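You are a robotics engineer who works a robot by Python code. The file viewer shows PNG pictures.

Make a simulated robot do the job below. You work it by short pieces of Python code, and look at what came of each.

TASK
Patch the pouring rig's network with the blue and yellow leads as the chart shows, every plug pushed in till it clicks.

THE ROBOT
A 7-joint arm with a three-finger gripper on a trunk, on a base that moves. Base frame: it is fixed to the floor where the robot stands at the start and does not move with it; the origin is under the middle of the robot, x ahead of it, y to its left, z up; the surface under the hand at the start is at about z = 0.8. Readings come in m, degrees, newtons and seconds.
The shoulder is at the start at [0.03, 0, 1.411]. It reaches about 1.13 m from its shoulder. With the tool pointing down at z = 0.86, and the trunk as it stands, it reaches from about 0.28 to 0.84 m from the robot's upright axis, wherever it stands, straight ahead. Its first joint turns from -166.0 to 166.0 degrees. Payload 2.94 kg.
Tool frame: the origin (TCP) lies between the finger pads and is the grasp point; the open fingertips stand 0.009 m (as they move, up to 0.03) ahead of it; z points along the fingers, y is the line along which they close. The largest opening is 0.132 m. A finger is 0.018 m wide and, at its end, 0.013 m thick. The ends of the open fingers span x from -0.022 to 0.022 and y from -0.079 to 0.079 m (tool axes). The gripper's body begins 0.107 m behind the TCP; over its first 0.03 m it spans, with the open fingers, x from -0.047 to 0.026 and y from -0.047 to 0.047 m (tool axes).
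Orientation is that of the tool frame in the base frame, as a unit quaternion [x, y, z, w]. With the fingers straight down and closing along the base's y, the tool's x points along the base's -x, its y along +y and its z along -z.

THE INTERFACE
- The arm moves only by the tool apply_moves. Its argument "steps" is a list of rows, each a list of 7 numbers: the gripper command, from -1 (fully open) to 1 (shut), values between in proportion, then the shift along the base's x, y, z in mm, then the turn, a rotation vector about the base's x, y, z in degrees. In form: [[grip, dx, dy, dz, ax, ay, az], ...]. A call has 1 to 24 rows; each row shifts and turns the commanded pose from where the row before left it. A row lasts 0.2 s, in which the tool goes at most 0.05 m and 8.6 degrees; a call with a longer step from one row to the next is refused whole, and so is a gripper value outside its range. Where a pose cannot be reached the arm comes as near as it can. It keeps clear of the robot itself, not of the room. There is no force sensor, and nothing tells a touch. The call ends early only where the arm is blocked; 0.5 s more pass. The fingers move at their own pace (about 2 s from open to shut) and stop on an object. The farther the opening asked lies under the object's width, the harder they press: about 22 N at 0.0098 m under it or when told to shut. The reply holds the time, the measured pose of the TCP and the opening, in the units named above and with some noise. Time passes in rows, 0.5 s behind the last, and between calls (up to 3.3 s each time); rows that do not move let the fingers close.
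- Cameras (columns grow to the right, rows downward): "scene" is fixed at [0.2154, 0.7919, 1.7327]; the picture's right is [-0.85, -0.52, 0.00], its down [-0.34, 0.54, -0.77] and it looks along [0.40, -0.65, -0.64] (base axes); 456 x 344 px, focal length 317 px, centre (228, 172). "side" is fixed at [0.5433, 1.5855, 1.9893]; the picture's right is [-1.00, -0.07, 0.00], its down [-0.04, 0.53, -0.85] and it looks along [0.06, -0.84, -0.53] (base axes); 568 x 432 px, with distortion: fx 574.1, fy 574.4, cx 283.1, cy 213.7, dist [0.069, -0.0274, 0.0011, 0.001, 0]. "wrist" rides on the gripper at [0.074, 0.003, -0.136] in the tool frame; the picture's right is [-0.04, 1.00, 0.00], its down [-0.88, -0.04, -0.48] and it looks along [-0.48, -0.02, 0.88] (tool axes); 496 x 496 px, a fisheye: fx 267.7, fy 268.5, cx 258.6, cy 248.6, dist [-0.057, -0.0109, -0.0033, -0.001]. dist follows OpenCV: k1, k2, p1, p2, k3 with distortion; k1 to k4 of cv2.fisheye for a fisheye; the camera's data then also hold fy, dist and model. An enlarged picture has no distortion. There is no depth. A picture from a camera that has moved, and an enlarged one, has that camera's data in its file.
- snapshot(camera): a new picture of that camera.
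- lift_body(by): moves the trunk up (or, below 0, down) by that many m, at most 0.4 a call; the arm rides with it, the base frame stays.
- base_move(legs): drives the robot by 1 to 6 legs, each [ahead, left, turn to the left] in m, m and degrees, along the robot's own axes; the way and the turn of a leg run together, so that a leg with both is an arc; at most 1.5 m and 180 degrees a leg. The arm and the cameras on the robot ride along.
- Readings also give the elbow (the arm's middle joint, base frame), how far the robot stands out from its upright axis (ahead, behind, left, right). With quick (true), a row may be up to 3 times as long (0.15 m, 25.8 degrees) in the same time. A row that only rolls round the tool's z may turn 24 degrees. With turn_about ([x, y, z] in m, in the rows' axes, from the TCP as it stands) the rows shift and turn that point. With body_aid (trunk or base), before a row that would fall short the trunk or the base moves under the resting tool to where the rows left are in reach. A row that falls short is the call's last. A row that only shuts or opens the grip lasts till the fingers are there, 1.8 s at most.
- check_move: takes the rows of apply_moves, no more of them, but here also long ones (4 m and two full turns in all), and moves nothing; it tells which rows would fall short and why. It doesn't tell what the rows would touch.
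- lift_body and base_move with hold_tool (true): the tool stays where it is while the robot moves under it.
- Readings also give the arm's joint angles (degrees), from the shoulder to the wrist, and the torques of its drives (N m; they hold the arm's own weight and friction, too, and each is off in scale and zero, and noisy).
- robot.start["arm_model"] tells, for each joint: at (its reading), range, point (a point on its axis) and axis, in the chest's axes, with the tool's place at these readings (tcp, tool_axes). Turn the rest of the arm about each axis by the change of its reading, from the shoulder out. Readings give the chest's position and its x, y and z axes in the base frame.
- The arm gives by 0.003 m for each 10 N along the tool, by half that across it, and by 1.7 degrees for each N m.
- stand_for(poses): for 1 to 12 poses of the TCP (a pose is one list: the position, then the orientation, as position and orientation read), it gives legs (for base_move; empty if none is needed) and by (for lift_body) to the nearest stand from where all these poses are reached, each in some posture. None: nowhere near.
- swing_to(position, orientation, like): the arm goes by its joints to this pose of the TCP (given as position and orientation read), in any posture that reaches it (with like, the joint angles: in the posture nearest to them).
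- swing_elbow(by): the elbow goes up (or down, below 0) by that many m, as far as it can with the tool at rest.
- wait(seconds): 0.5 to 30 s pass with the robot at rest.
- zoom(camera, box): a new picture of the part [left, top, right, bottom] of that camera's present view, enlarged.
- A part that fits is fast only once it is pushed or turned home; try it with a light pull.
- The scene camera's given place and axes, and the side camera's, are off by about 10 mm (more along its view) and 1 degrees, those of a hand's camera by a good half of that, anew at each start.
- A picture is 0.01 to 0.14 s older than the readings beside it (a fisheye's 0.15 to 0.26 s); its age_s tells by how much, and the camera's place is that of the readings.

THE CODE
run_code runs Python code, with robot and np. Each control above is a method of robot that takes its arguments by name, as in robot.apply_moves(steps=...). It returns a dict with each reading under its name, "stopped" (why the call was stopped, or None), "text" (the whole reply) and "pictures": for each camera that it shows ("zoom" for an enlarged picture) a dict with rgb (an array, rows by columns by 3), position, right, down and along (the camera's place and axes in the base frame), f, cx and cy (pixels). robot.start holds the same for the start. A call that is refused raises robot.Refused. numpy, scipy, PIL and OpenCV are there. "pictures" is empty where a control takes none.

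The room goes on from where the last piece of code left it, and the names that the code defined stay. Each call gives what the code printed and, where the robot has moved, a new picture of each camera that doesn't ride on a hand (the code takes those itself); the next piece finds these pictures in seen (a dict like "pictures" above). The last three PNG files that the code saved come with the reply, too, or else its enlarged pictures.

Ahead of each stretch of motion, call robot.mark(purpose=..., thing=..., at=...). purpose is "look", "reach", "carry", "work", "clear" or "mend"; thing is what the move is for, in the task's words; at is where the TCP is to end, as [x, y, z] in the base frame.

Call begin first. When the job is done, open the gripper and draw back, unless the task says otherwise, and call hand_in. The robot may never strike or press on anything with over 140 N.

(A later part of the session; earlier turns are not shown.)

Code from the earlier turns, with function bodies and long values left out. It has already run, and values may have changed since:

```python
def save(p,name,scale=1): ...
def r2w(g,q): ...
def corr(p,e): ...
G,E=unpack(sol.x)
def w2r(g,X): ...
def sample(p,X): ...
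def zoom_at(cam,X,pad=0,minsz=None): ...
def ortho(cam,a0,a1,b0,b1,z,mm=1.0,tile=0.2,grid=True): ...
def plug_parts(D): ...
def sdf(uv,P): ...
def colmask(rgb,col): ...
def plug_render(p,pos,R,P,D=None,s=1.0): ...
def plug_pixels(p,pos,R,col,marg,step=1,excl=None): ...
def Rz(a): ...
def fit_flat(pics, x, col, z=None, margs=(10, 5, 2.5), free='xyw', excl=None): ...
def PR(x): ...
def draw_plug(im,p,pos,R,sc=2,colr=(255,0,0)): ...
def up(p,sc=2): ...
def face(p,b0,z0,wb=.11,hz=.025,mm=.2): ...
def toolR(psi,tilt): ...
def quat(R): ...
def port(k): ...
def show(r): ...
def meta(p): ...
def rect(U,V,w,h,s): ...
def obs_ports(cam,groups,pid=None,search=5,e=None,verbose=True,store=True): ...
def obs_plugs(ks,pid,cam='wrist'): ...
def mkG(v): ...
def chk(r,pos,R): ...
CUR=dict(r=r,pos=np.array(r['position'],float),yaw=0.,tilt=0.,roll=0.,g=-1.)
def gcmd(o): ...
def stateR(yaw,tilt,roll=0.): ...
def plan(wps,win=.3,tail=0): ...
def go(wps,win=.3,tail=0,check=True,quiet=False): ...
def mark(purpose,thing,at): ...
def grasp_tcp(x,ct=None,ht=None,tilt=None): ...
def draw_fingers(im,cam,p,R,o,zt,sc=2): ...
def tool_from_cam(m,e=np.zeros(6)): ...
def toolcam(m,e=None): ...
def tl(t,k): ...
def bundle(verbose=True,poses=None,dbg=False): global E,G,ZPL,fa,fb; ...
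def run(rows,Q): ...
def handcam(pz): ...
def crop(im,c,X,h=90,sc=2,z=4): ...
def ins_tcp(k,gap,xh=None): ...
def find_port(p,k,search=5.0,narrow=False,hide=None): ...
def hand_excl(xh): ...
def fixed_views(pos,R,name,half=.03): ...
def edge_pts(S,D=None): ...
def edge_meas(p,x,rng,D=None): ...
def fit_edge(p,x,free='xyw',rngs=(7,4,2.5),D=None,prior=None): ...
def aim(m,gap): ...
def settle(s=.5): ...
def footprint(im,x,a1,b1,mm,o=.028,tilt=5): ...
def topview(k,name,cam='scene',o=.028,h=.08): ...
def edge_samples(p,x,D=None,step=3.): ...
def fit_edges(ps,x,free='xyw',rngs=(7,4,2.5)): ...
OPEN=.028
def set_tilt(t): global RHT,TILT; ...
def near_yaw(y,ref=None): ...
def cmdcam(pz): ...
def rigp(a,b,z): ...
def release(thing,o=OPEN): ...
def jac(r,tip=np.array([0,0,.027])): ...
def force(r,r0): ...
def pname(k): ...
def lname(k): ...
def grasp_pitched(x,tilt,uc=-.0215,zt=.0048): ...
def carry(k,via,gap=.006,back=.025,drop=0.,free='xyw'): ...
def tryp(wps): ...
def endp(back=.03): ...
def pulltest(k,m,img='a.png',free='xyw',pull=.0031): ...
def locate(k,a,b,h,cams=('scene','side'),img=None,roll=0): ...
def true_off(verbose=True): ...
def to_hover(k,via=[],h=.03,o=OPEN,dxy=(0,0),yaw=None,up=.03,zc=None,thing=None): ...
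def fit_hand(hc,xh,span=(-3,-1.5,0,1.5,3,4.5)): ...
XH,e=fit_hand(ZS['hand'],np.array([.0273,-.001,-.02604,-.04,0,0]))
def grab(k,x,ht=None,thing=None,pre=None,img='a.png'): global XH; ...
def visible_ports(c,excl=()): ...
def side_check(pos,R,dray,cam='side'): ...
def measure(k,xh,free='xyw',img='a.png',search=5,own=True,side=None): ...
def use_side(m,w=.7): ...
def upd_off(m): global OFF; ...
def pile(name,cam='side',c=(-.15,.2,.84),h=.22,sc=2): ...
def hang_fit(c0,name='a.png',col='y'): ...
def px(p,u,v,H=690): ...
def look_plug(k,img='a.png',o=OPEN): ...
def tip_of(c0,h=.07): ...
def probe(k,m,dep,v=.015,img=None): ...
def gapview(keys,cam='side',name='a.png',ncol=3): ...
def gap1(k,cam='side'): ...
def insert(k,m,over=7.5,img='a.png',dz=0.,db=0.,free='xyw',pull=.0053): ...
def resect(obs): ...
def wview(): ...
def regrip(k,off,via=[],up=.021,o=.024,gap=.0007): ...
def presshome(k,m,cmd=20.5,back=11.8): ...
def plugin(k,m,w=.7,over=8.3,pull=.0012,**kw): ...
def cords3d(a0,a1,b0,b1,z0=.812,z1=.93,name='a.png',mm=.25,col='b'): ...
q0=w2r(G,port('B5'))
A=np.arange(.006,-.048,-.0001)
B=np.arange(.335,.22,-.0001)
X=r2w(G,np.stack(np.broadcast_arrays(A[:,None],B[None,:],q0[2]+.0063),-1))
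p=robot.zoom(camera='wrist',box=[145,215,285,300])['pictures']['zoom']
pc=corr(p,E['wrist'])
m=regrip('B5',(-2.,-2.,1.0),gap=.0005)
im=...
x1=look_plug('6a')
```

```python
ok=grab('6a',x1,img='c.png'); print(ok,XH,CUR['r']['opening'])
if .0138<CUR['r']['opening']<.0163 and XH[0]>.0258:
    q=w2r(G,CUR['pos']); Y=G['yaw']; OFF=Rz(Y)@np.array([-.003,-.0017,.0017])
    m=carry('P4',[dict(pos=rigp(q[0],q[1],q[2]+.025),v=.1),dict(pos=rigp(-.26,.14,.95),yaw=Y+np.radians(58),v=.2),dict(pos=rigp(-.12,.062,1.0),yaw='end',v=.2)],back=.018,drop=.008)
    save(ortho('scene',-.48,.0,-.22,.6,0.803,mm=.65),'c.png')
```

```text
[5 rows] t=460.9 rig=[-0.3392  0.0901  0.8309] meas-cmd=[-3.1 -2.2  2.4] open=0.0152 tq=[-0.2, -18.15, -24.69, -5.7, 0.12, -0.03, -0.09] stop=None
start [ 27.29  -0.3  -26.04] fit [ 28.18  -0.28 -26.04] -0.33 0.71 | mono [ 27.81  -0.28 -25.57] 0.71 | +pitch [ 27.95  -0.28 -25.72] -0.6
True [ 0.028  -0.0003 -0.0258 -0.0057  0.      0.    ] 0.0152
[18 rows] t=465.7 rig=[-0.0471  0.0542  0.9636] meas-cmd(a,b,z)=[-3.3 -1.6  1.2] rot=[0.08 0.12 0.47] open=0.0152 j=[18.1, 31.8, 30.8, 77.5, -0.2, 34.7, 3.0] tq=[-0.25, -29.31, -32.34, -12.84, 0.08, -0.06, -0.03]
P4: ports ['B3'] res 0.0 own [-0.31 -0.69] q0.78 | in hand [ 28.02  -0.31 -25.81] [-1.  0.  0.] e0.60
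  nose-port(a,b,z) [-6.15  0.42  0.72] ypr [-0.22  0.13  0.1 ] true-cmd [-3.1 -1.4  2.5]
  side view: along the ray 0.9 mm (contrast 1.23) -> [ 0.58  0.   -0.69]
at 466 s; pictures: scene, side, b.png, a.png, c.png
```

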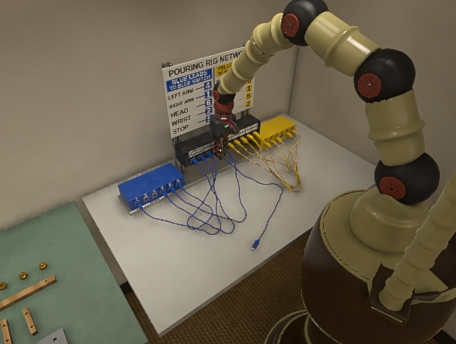

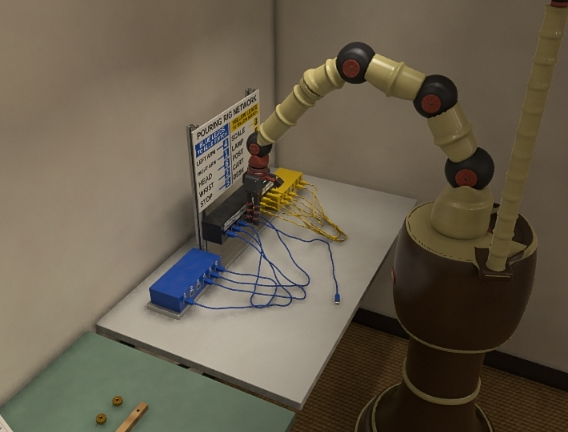

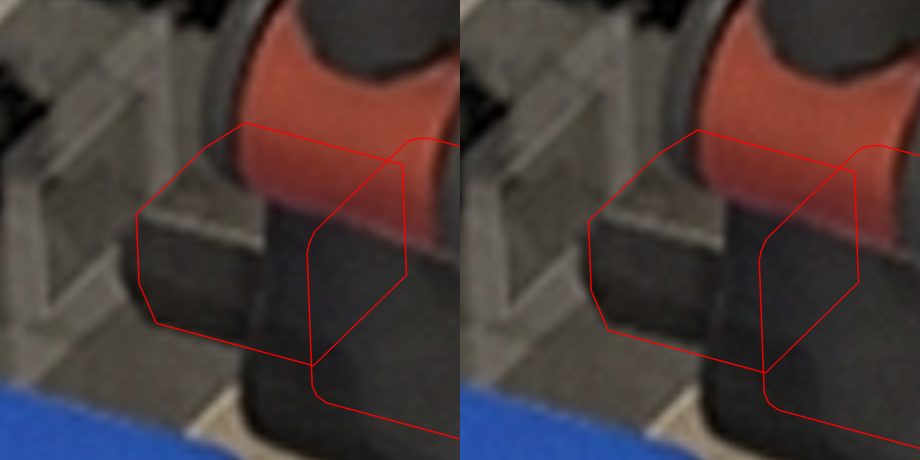

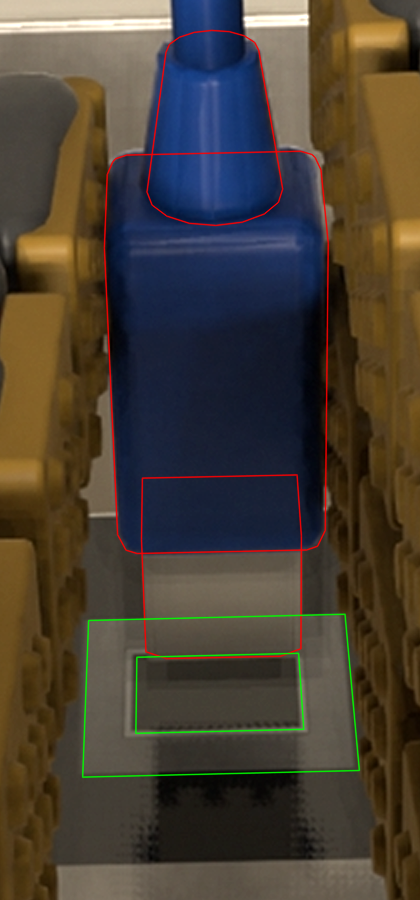

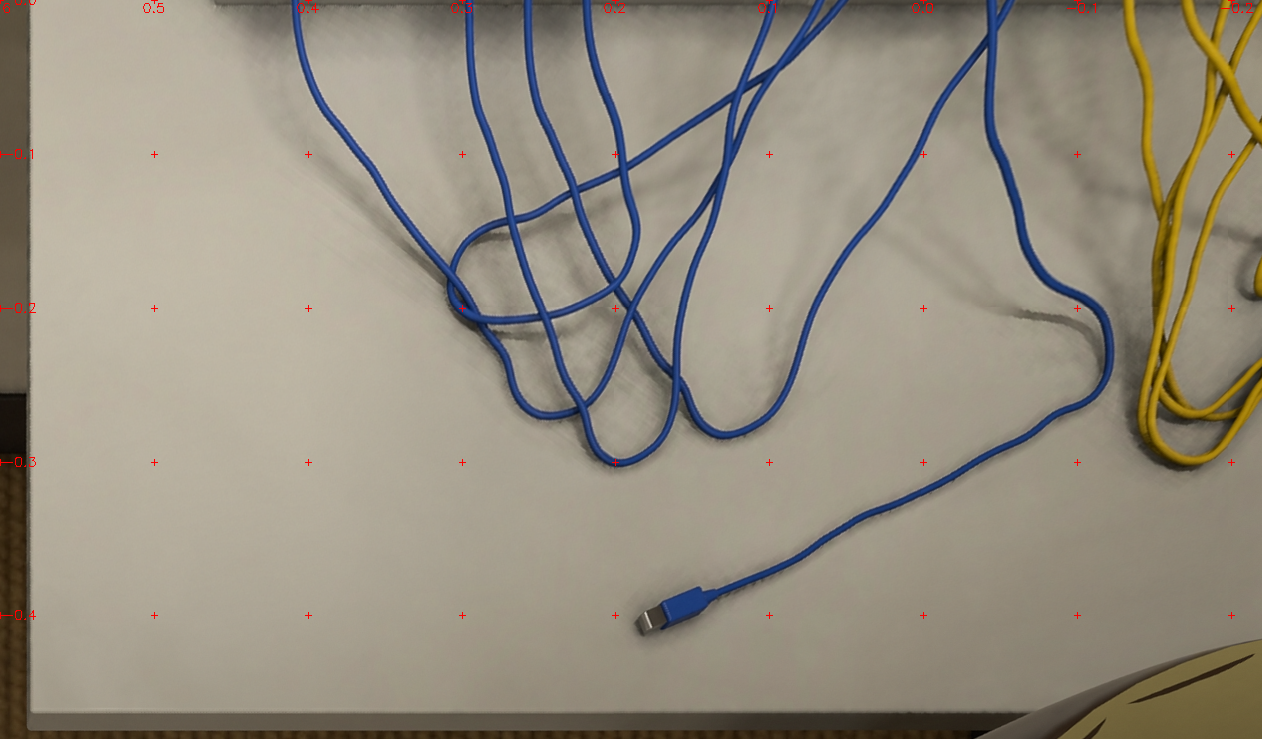

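```python
q=plugin('P4',m,w=.9,img='c.png',pull=.0015,db=-.3,dz=-.2)
if 'ok' not in q and q['dn'][0]>12.3:
    im=locate('6b',-.402,.17,114,img='b.png')
    release('blue lead',.024)
    OFF=Rz(G['yaw'])@np.array([-.0035,-.0012,.0025])
    to_hover('6b',via=[dict(pos=rigp(-.15,.075,1.0),yaw=G['yaw']+np.radians(35),g=gcmd(OPEN))],zc=.90,up=.028)
    x1=look_plug('6b')
```

```text
entering [ 3.4 -0.1  1. ]
home [17.1 -0.7 -2.6] -4.97
cmd 11.3 F [-3.1 -2.4  3. ] [-3.9 -3.   3.3] j6 0.88 1.07 nose [13.5 -0.2 -1.9] ypr [-0.39  0.19  0.27] inhand 28.89 open 0.0152
6b [-0.4026  0.1722  0.805 ] hd 116.0 col 0.14 edge 0.80 | free dz -0.2 p -1.2 r -0.4 e 0.82
released 0.024 470.6 [-0.11, -30.4, -32.39, -12.44, 0.19, 0.01, -0.09]
[19 rows] t=475.5 rig=[-0.3896  0.1482  0.8589] meas-cmd(a,b,z)=[-2.4 -0.7  0.4] rot=[-0.28  0.1   0.12] open=0.028 j=[2.5, 3.1, 67.4, 100.2, 26.1, 11.0, -122.7] tq=[-0.52, -15.68, -24.72, -4.83, -0.05, 0.48, 0.0]
6b shift in plug axes [1.46 2.23 0.  ] dyaw -0.57 e 0.64 mono dz -1.83
at 476 s; pictures: scene, side, c.png, b.png, a.png
```

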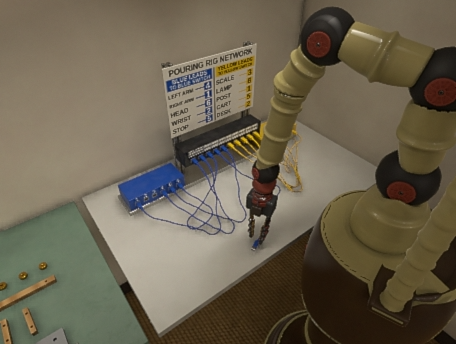

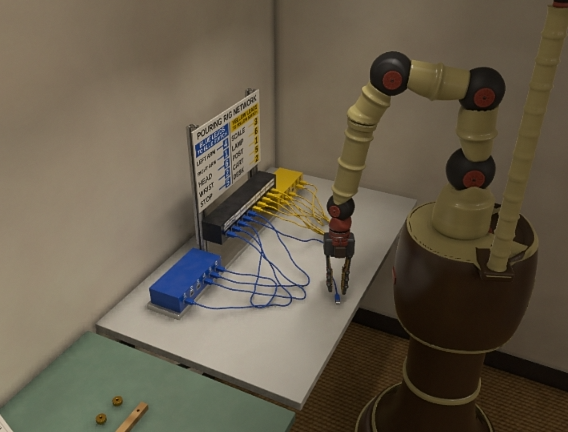

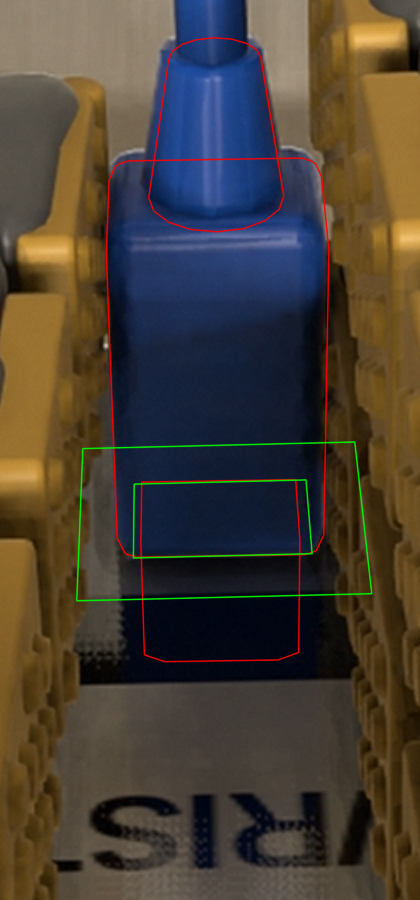

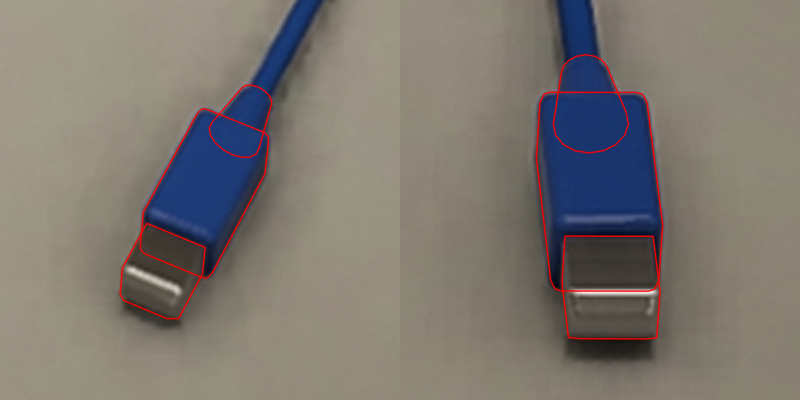

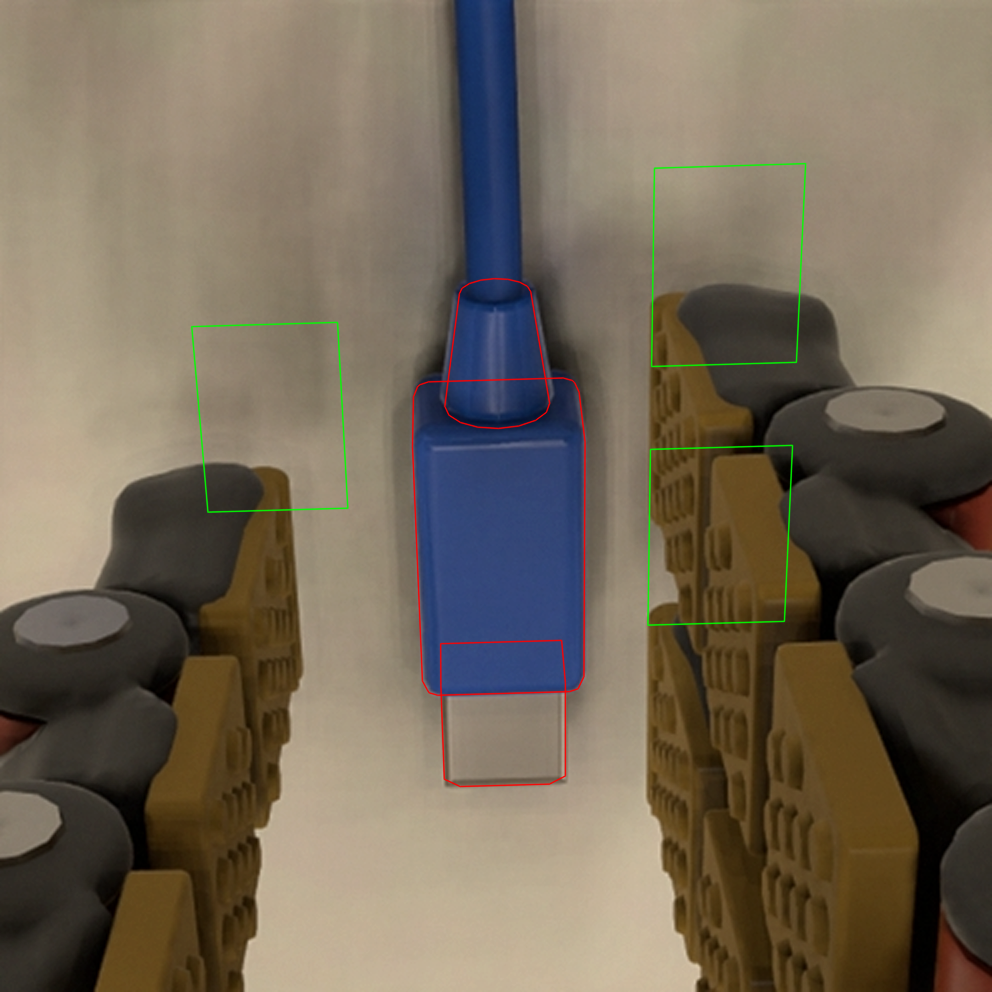

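```python
ok=grab('6b',x1,img='c.png'); print(ok,XH,CUR['r']['opening'])
if .0138<CUR['r']['opening']<.0163 and XH[0]>.0258:
    q=w2r(G,CUR['pos']); Y=G['yaw']; OFF=Rz(Y)@np.array([-.0015,-.0018,.0015])
    m=carry('B2',[dict(pos=rigp(q[0],q[1],q[2]+.025),v=.1),dict(pos=rigp(-.36,.26,.97),yaw=Y+np.radians(85),v=.2),dict(pos=rigp(-.23,.38,.98),yaw=Y+np.radians(40),v=.2),dict(pos=rigp(-.115,.386,.92),yaw='end',v=.2)],back=.018,drop=.008)
    save(ortho('scene',-.48,.0,-.22,.6,0.803,mm=.65),'c.png')
```

```text
[5 rows] t=478.1 rig=[-0.3925  0.1475  0.8298] meas-cmd=[-2.5 -1.7  1.3] open=0.0155 tq=[-0.3, -16.83, -23.91, -5.45, 0.25, -0.07, -0.06] stop=None
start [ 27.29  -0.3  -26.04] fit [ 26.47  -0.26 -26.04] -0.43 0.77 | mono [ 26.08  -0.24 -25.53] 0.76 | +pitch [ 26.14  -0.24 -25.61] -0.1
True [ 0.0263 -0.0002 -0.0258 -0.007   0.      0.    ] 0.0155
[22 rows] t=483.3 rig=[-0.0476  0.3838  0.8735] meas-cmd(a,b,z)=[-4.  -2.4  0.8] rot=[ 0.05 -0.24  0.04] open=0.0155 j=[-8.5, 56.3, 17.8, 61.9, -4.0, 39.1, 32.7] tq=[-0.59, -34.26, -34.39, -13.33, 0.01, 0.11, -0.01]
B2: ports ['B2'] res 0.0 own [-0.83  0.26] q0.41 | in hand [ 26.36  -0.14 -25.79] [-0.1  0.   0. ] e0.52
  nose-port(a,b,z) [-6.11  0.52  0.11] ypr [ 0.41 -0.22  0.12] true-cmd [-1.8 -1.6  1.5]
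  side view: along the ray -0.2 mm (contrast 1.15) -> [-0.13 -0.    0.15]
at 484 s; pictures: scene, side, b.png, a.png, c.png
```

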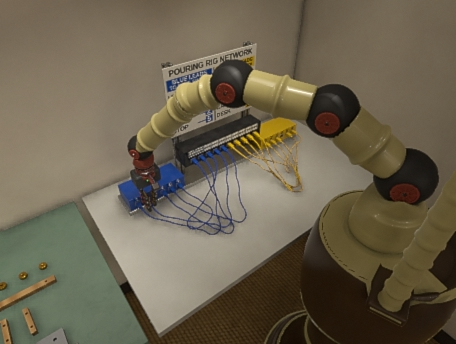

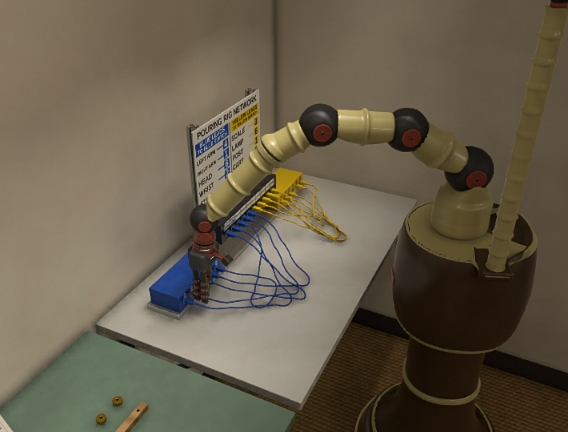

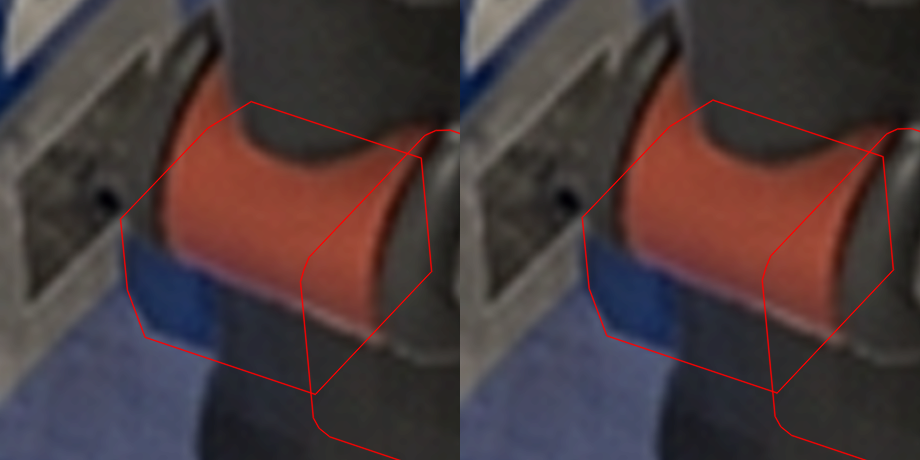

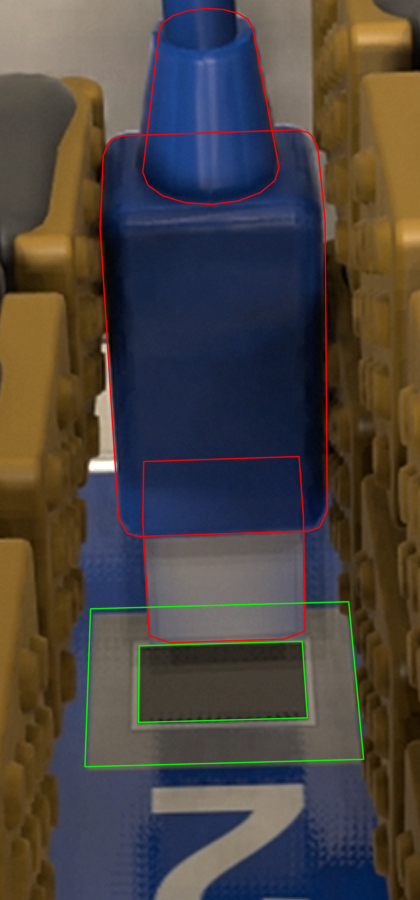

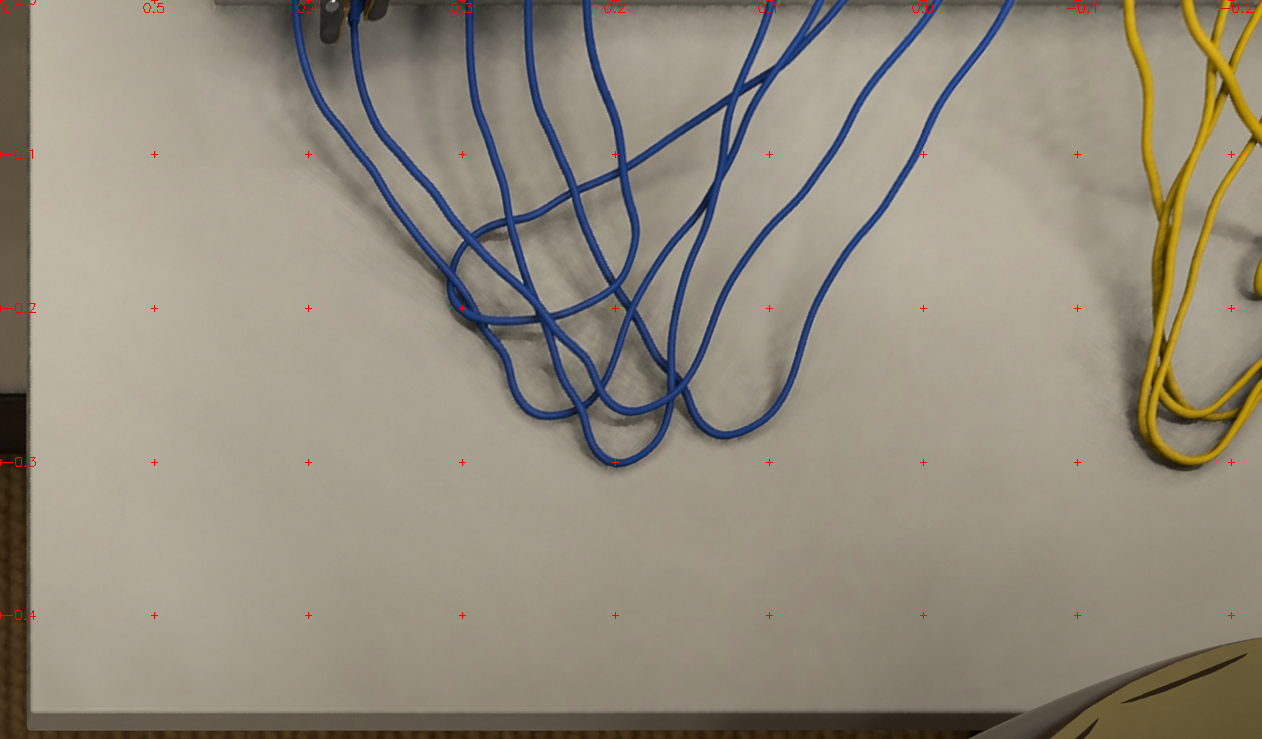

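```python
q=plugin('B2',m,w=.5,pull=.0013)
```

```text
entering [ 3.3 -1.2  0.9]
home [20.  -2.1 -3.3] -4.68
cmd 11.5 F [-2.2 -2.6  3. ] [-4.7 -1.7  4.7] j6 0.85 1.28 nose [13.45 -0.21 -0.77] ypr [ 0.13  0.08 -0.04] inhand 26.45 open 0.0155
at 487 s; pictures: scene, side, a.png
```

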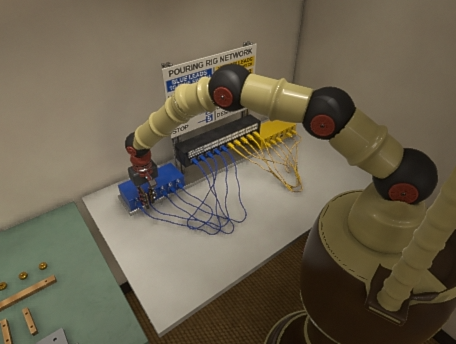

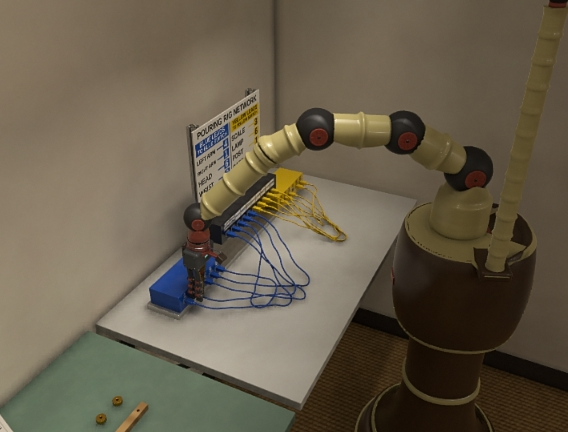

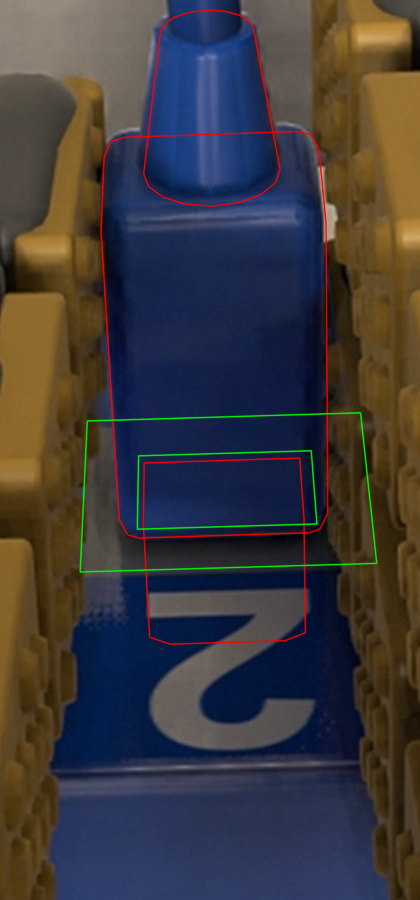

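```python
release('blue lead',.024)
q0=w2r(G,CUR['pos']); endp=rigp(-.19,.03,1.16); mark('clear','blue lead',endp)
go([dict(pos=rigp(q0[0]-.006,q0[1],q0[2]+.04),v=.11),dict(pos=rigp(-.13,.33,1.02),v=.22),dict(pos=endp,g=-1.,v=.22)]); settle()
pile('a.png','scene',c=(0.,0.,.93),h=.40)
keys=['B1','B2','B4','B5','B6','P1','P2','P3','P4','P5','P6','P7','P8','P9','P10','Y1','Y2','Y3','Y5','Y6']
for k in keys:
    o=[]
    for cam in('side','scene'):
        try: o.append(float(gap1(k,cam)[2]))
        except Exception as e: o.append(None)
    print(k,o)
def rowview(b0,b1,z,cam='wrist'):
    A=np.arange(.02,-.055,-.0002); B=np.arange(b1,b0,-.0002)
    X=r2w(G,np.stack(np.broadcast_arrays(A[:,None],B[None,:],z+.0063),-1)); out=[]
    for j in range(0,len(B),500):
        Xs=X[:,j:j+500]; p=corr(zoom_at(cam,Xs[[0,0,-1,-1],[0,-1,0,-1]],pad=4,minsz=80),E[cam]); out.append(sample(p,Xs)[0])
    return np.clip(np.hstack(out)*1.3,0,255).astype(np.uint8)
zp=w2r(G,port('P5'))[2]; zb=w2r(G,port('B5'))[2]
save(np.vstack([rowview(-.02,.19,zp),rowview(-.19,.02,zp)[:,:1050]]),'b.png')
save(np.vstack([rowview(.22,.44,zb)[:,:1100],rowview(-.44,-.22,zb)[:,:1100]]),'c.png')
```

```text
released 0.0244 488.4 [-0.72, -35.71, -34.08, -13.32, 0.01, -0.01, -0.07]
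[15 rows] t=492.5 rig=[-0.1951  0.0288  1.1627] meas-cmd(a,b,z)=[-5.1 -1.2  2.7] rot=[0.2  0.26 0.12] open=0.1323 j=[20.2, 3.6, 22.4, 105.7, 0.2, 43.1, 1.3] tq=[-0.69, -18.08, -27.54, -14.73, 0.02, -0.07, 0.01]
B1 [-1.12, -0.62]
B2 [-1.15, -1.15]
B4 [-0.99, -0.8]
B5 [-0.95, -1.11]
B6 [-0.82, -0.5]
P1 [-0.85, -1.01]
P2 [-0.83, -0.92]
P3 [-0.94, -1.24]
P4 [-1.1, -1.21]
P5 [-0.93, -0.92]
P6 [-1.24, -1.29]
P7 [-1.01, -1.09]
P8 [-1.36, -1.74]
P9 [-1.14, -1.56]
P10 [-1.09, -1.41]
Y1 [-0.87, -1.24]
Y2 [-0.68, -1.22]
Y3 [-0.73, -1.18]
Y5 [-0.75, -1.14]
Y6 [-0.8, -1.32]
at 493 s; pictures: scene, side, a.png, b.png, c.png
```

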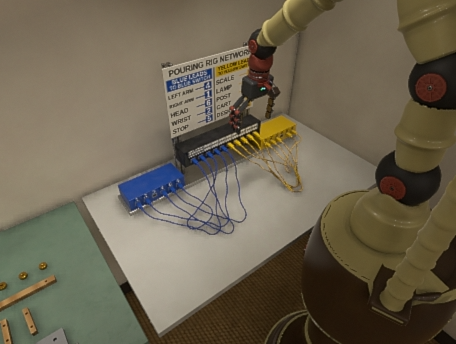

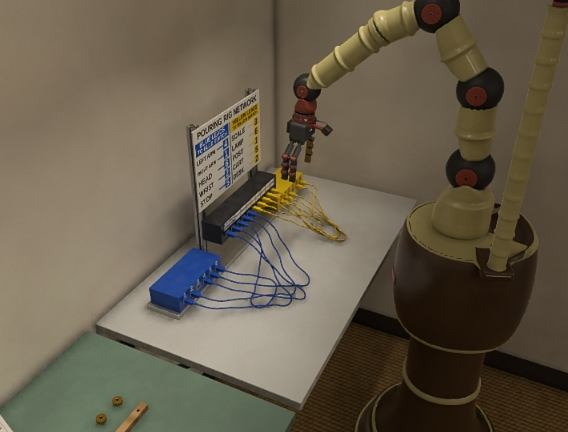

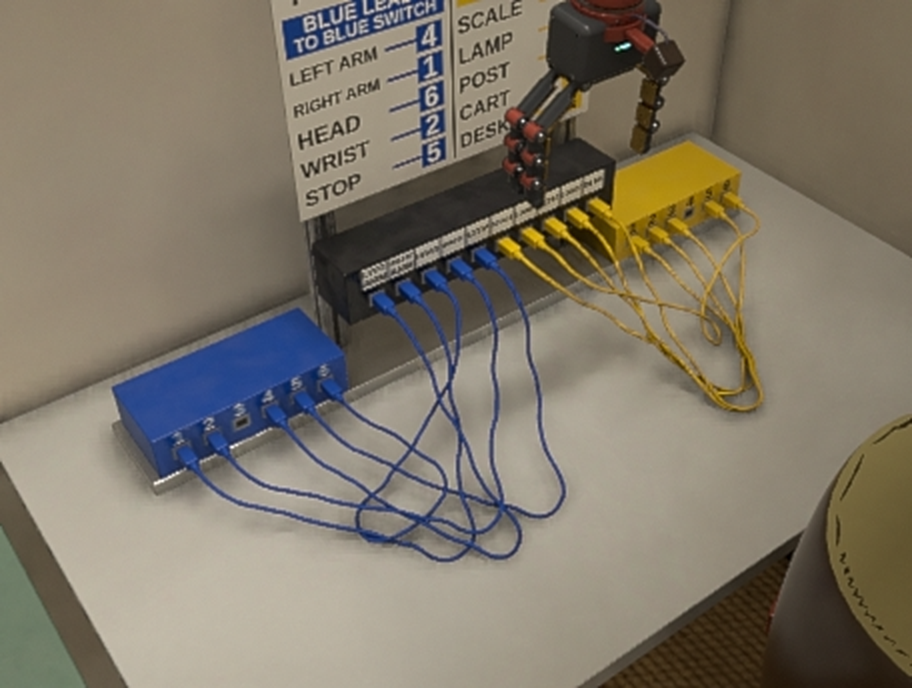

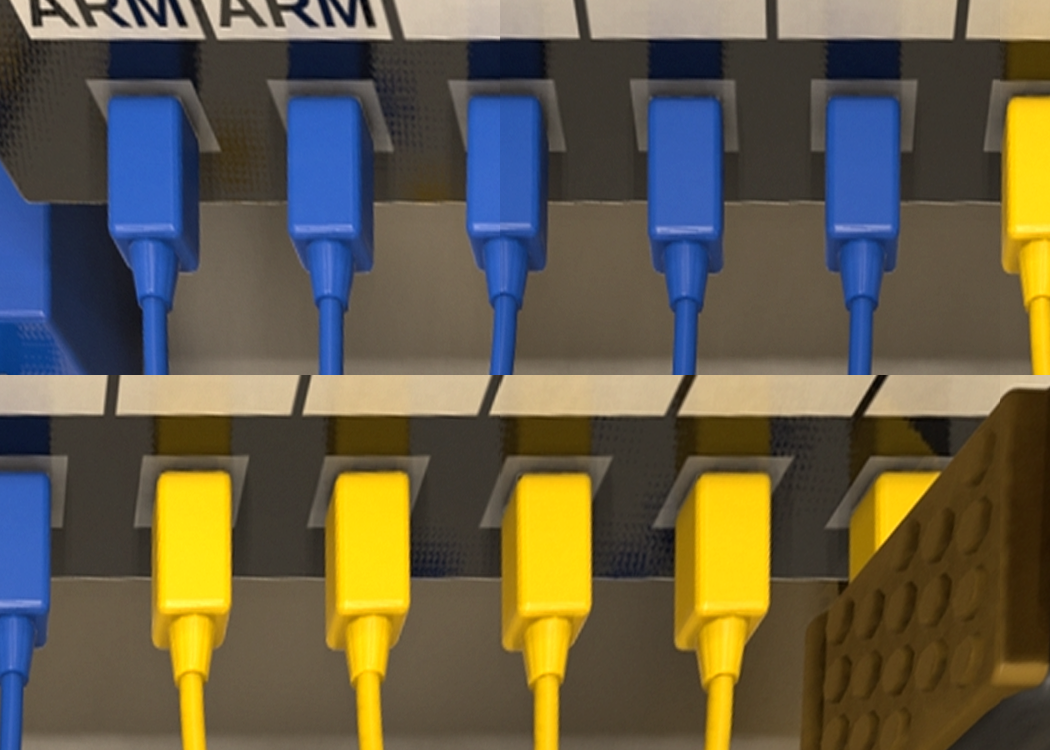

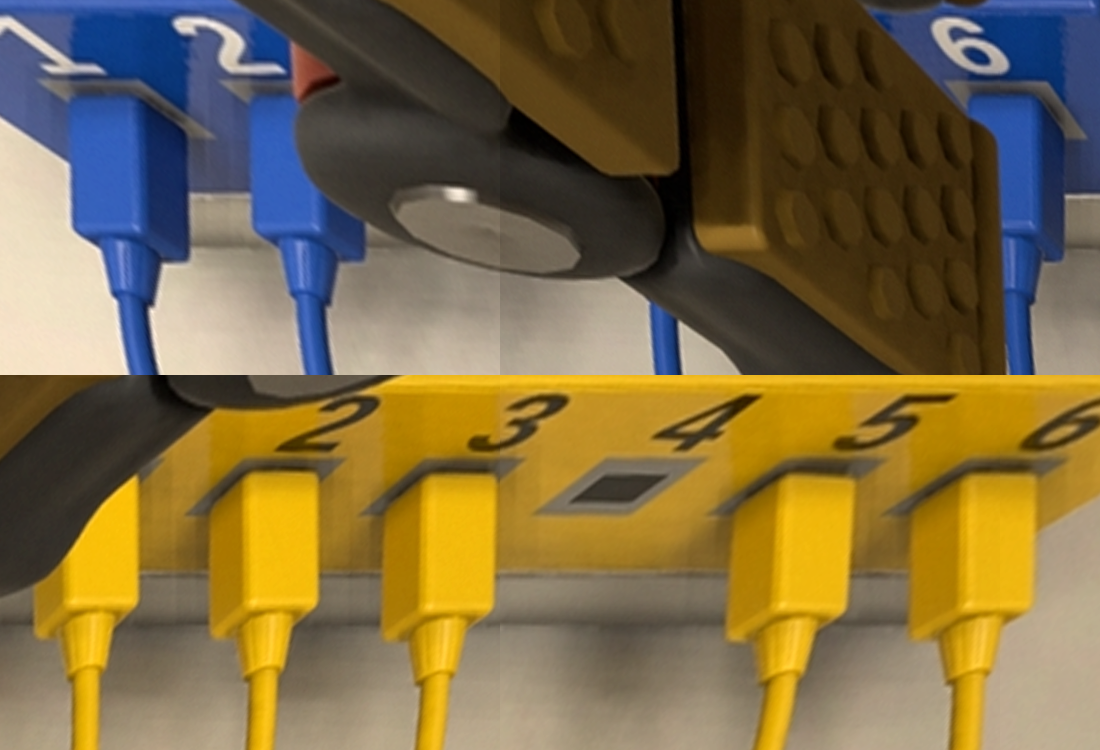

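```python
A=np.arange(.008,-.045,-.0001); B=np.arange(.0,-.145,-.0001)
X=r2w(G,np.stack(np.broadcast_arrays(A[:,None],B[None,:],zp+.0063),-1))
p=corr(zoom_at('wrist',X[[0,0,-1,-1],[0,-1,0,-1]],pad=2),E['wrist']); im=sample(p,X)[0]; save(im,'a.png')
M=im[...,0].astype(float)-im[...,2]
for k in['P6','P7','P8','P9']:
    j=int(round(-w2r(G,port(k))[1]*1e4)); pr=M[:,j-35:j+35].mean(1); hi=pr[110:160].mean(); lo=pr[45:60].min(); i=45+np.argmax(pr[45:]>(hi+lo)/2); print(k,round(i-(pr[i]-(hi+lo)/2)/(pr[i]-pr[i-1]),1))
save(robot.zoom(camera='side',box=[180,85,275,235])['pictures']['zoom'],'b.png',2)
save(robot.snapshot(camera='wrist')['pictures']['wrist']['rgb'][::-1,::-1].copy(),'c.png',2)
```

```text
P6 73.4
P7 74.7
P8 77.6
P9 76.4
at 493 s; pictures: a.png, b.png, c.png
```

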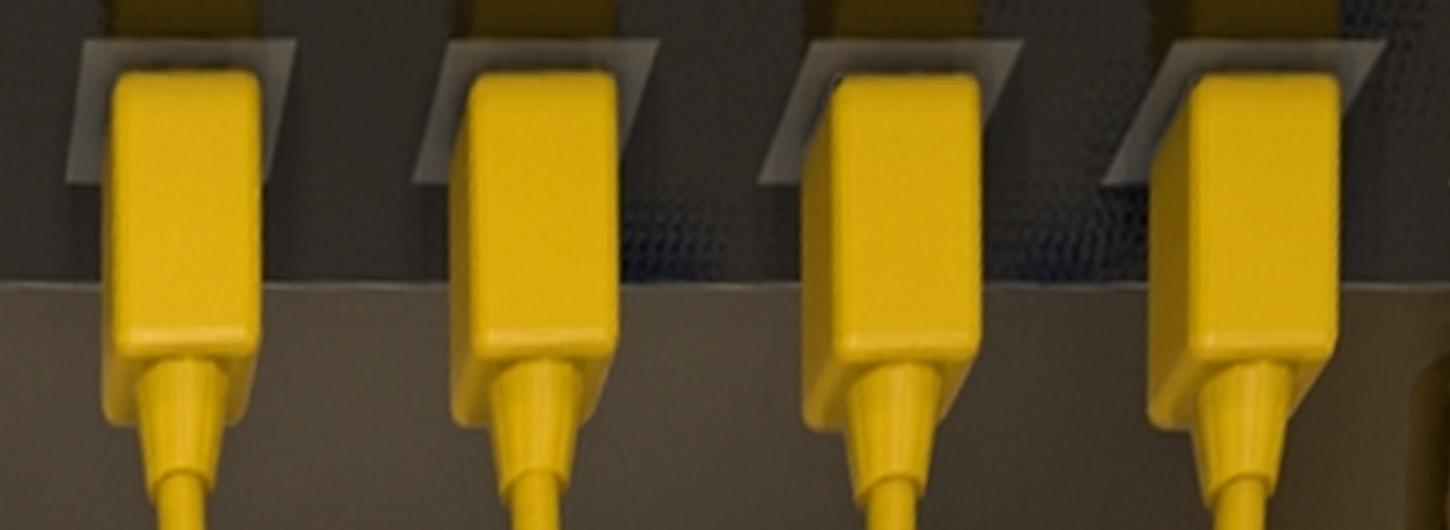

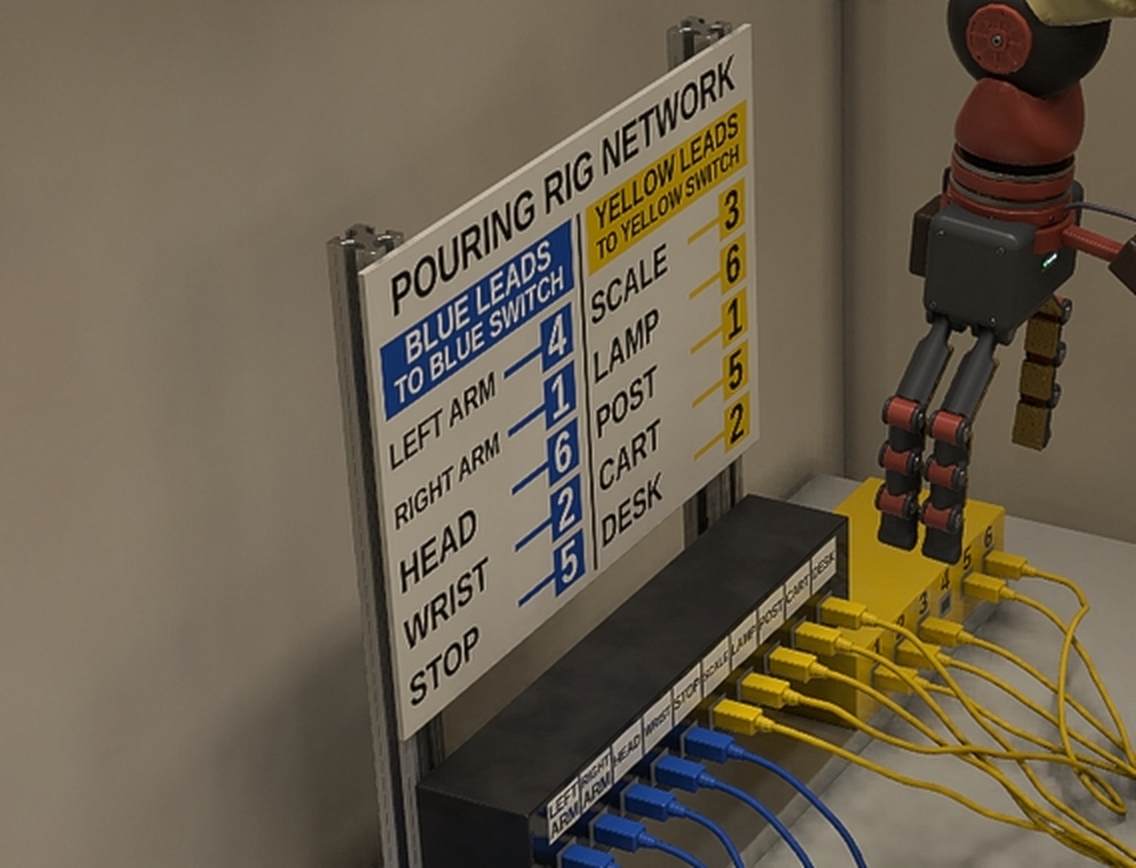

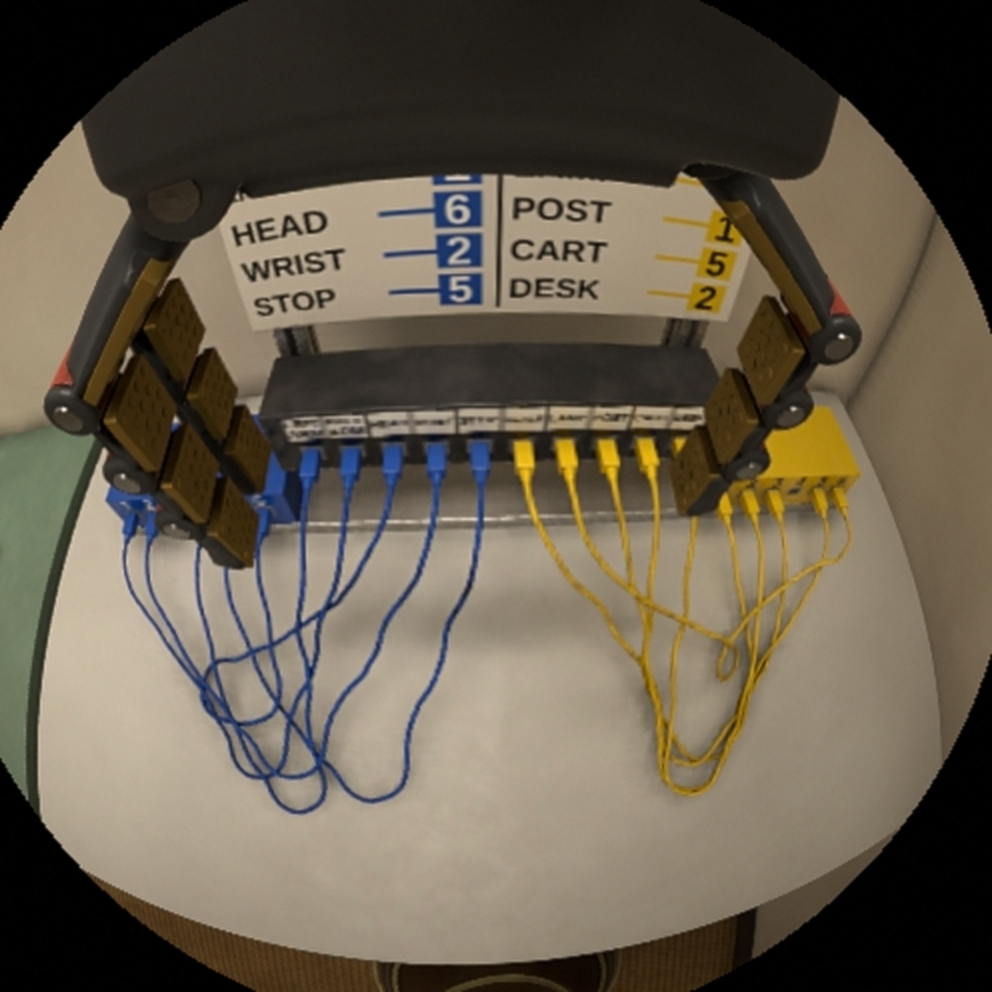

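Request:
hand_in()

```text
Handed in.
```

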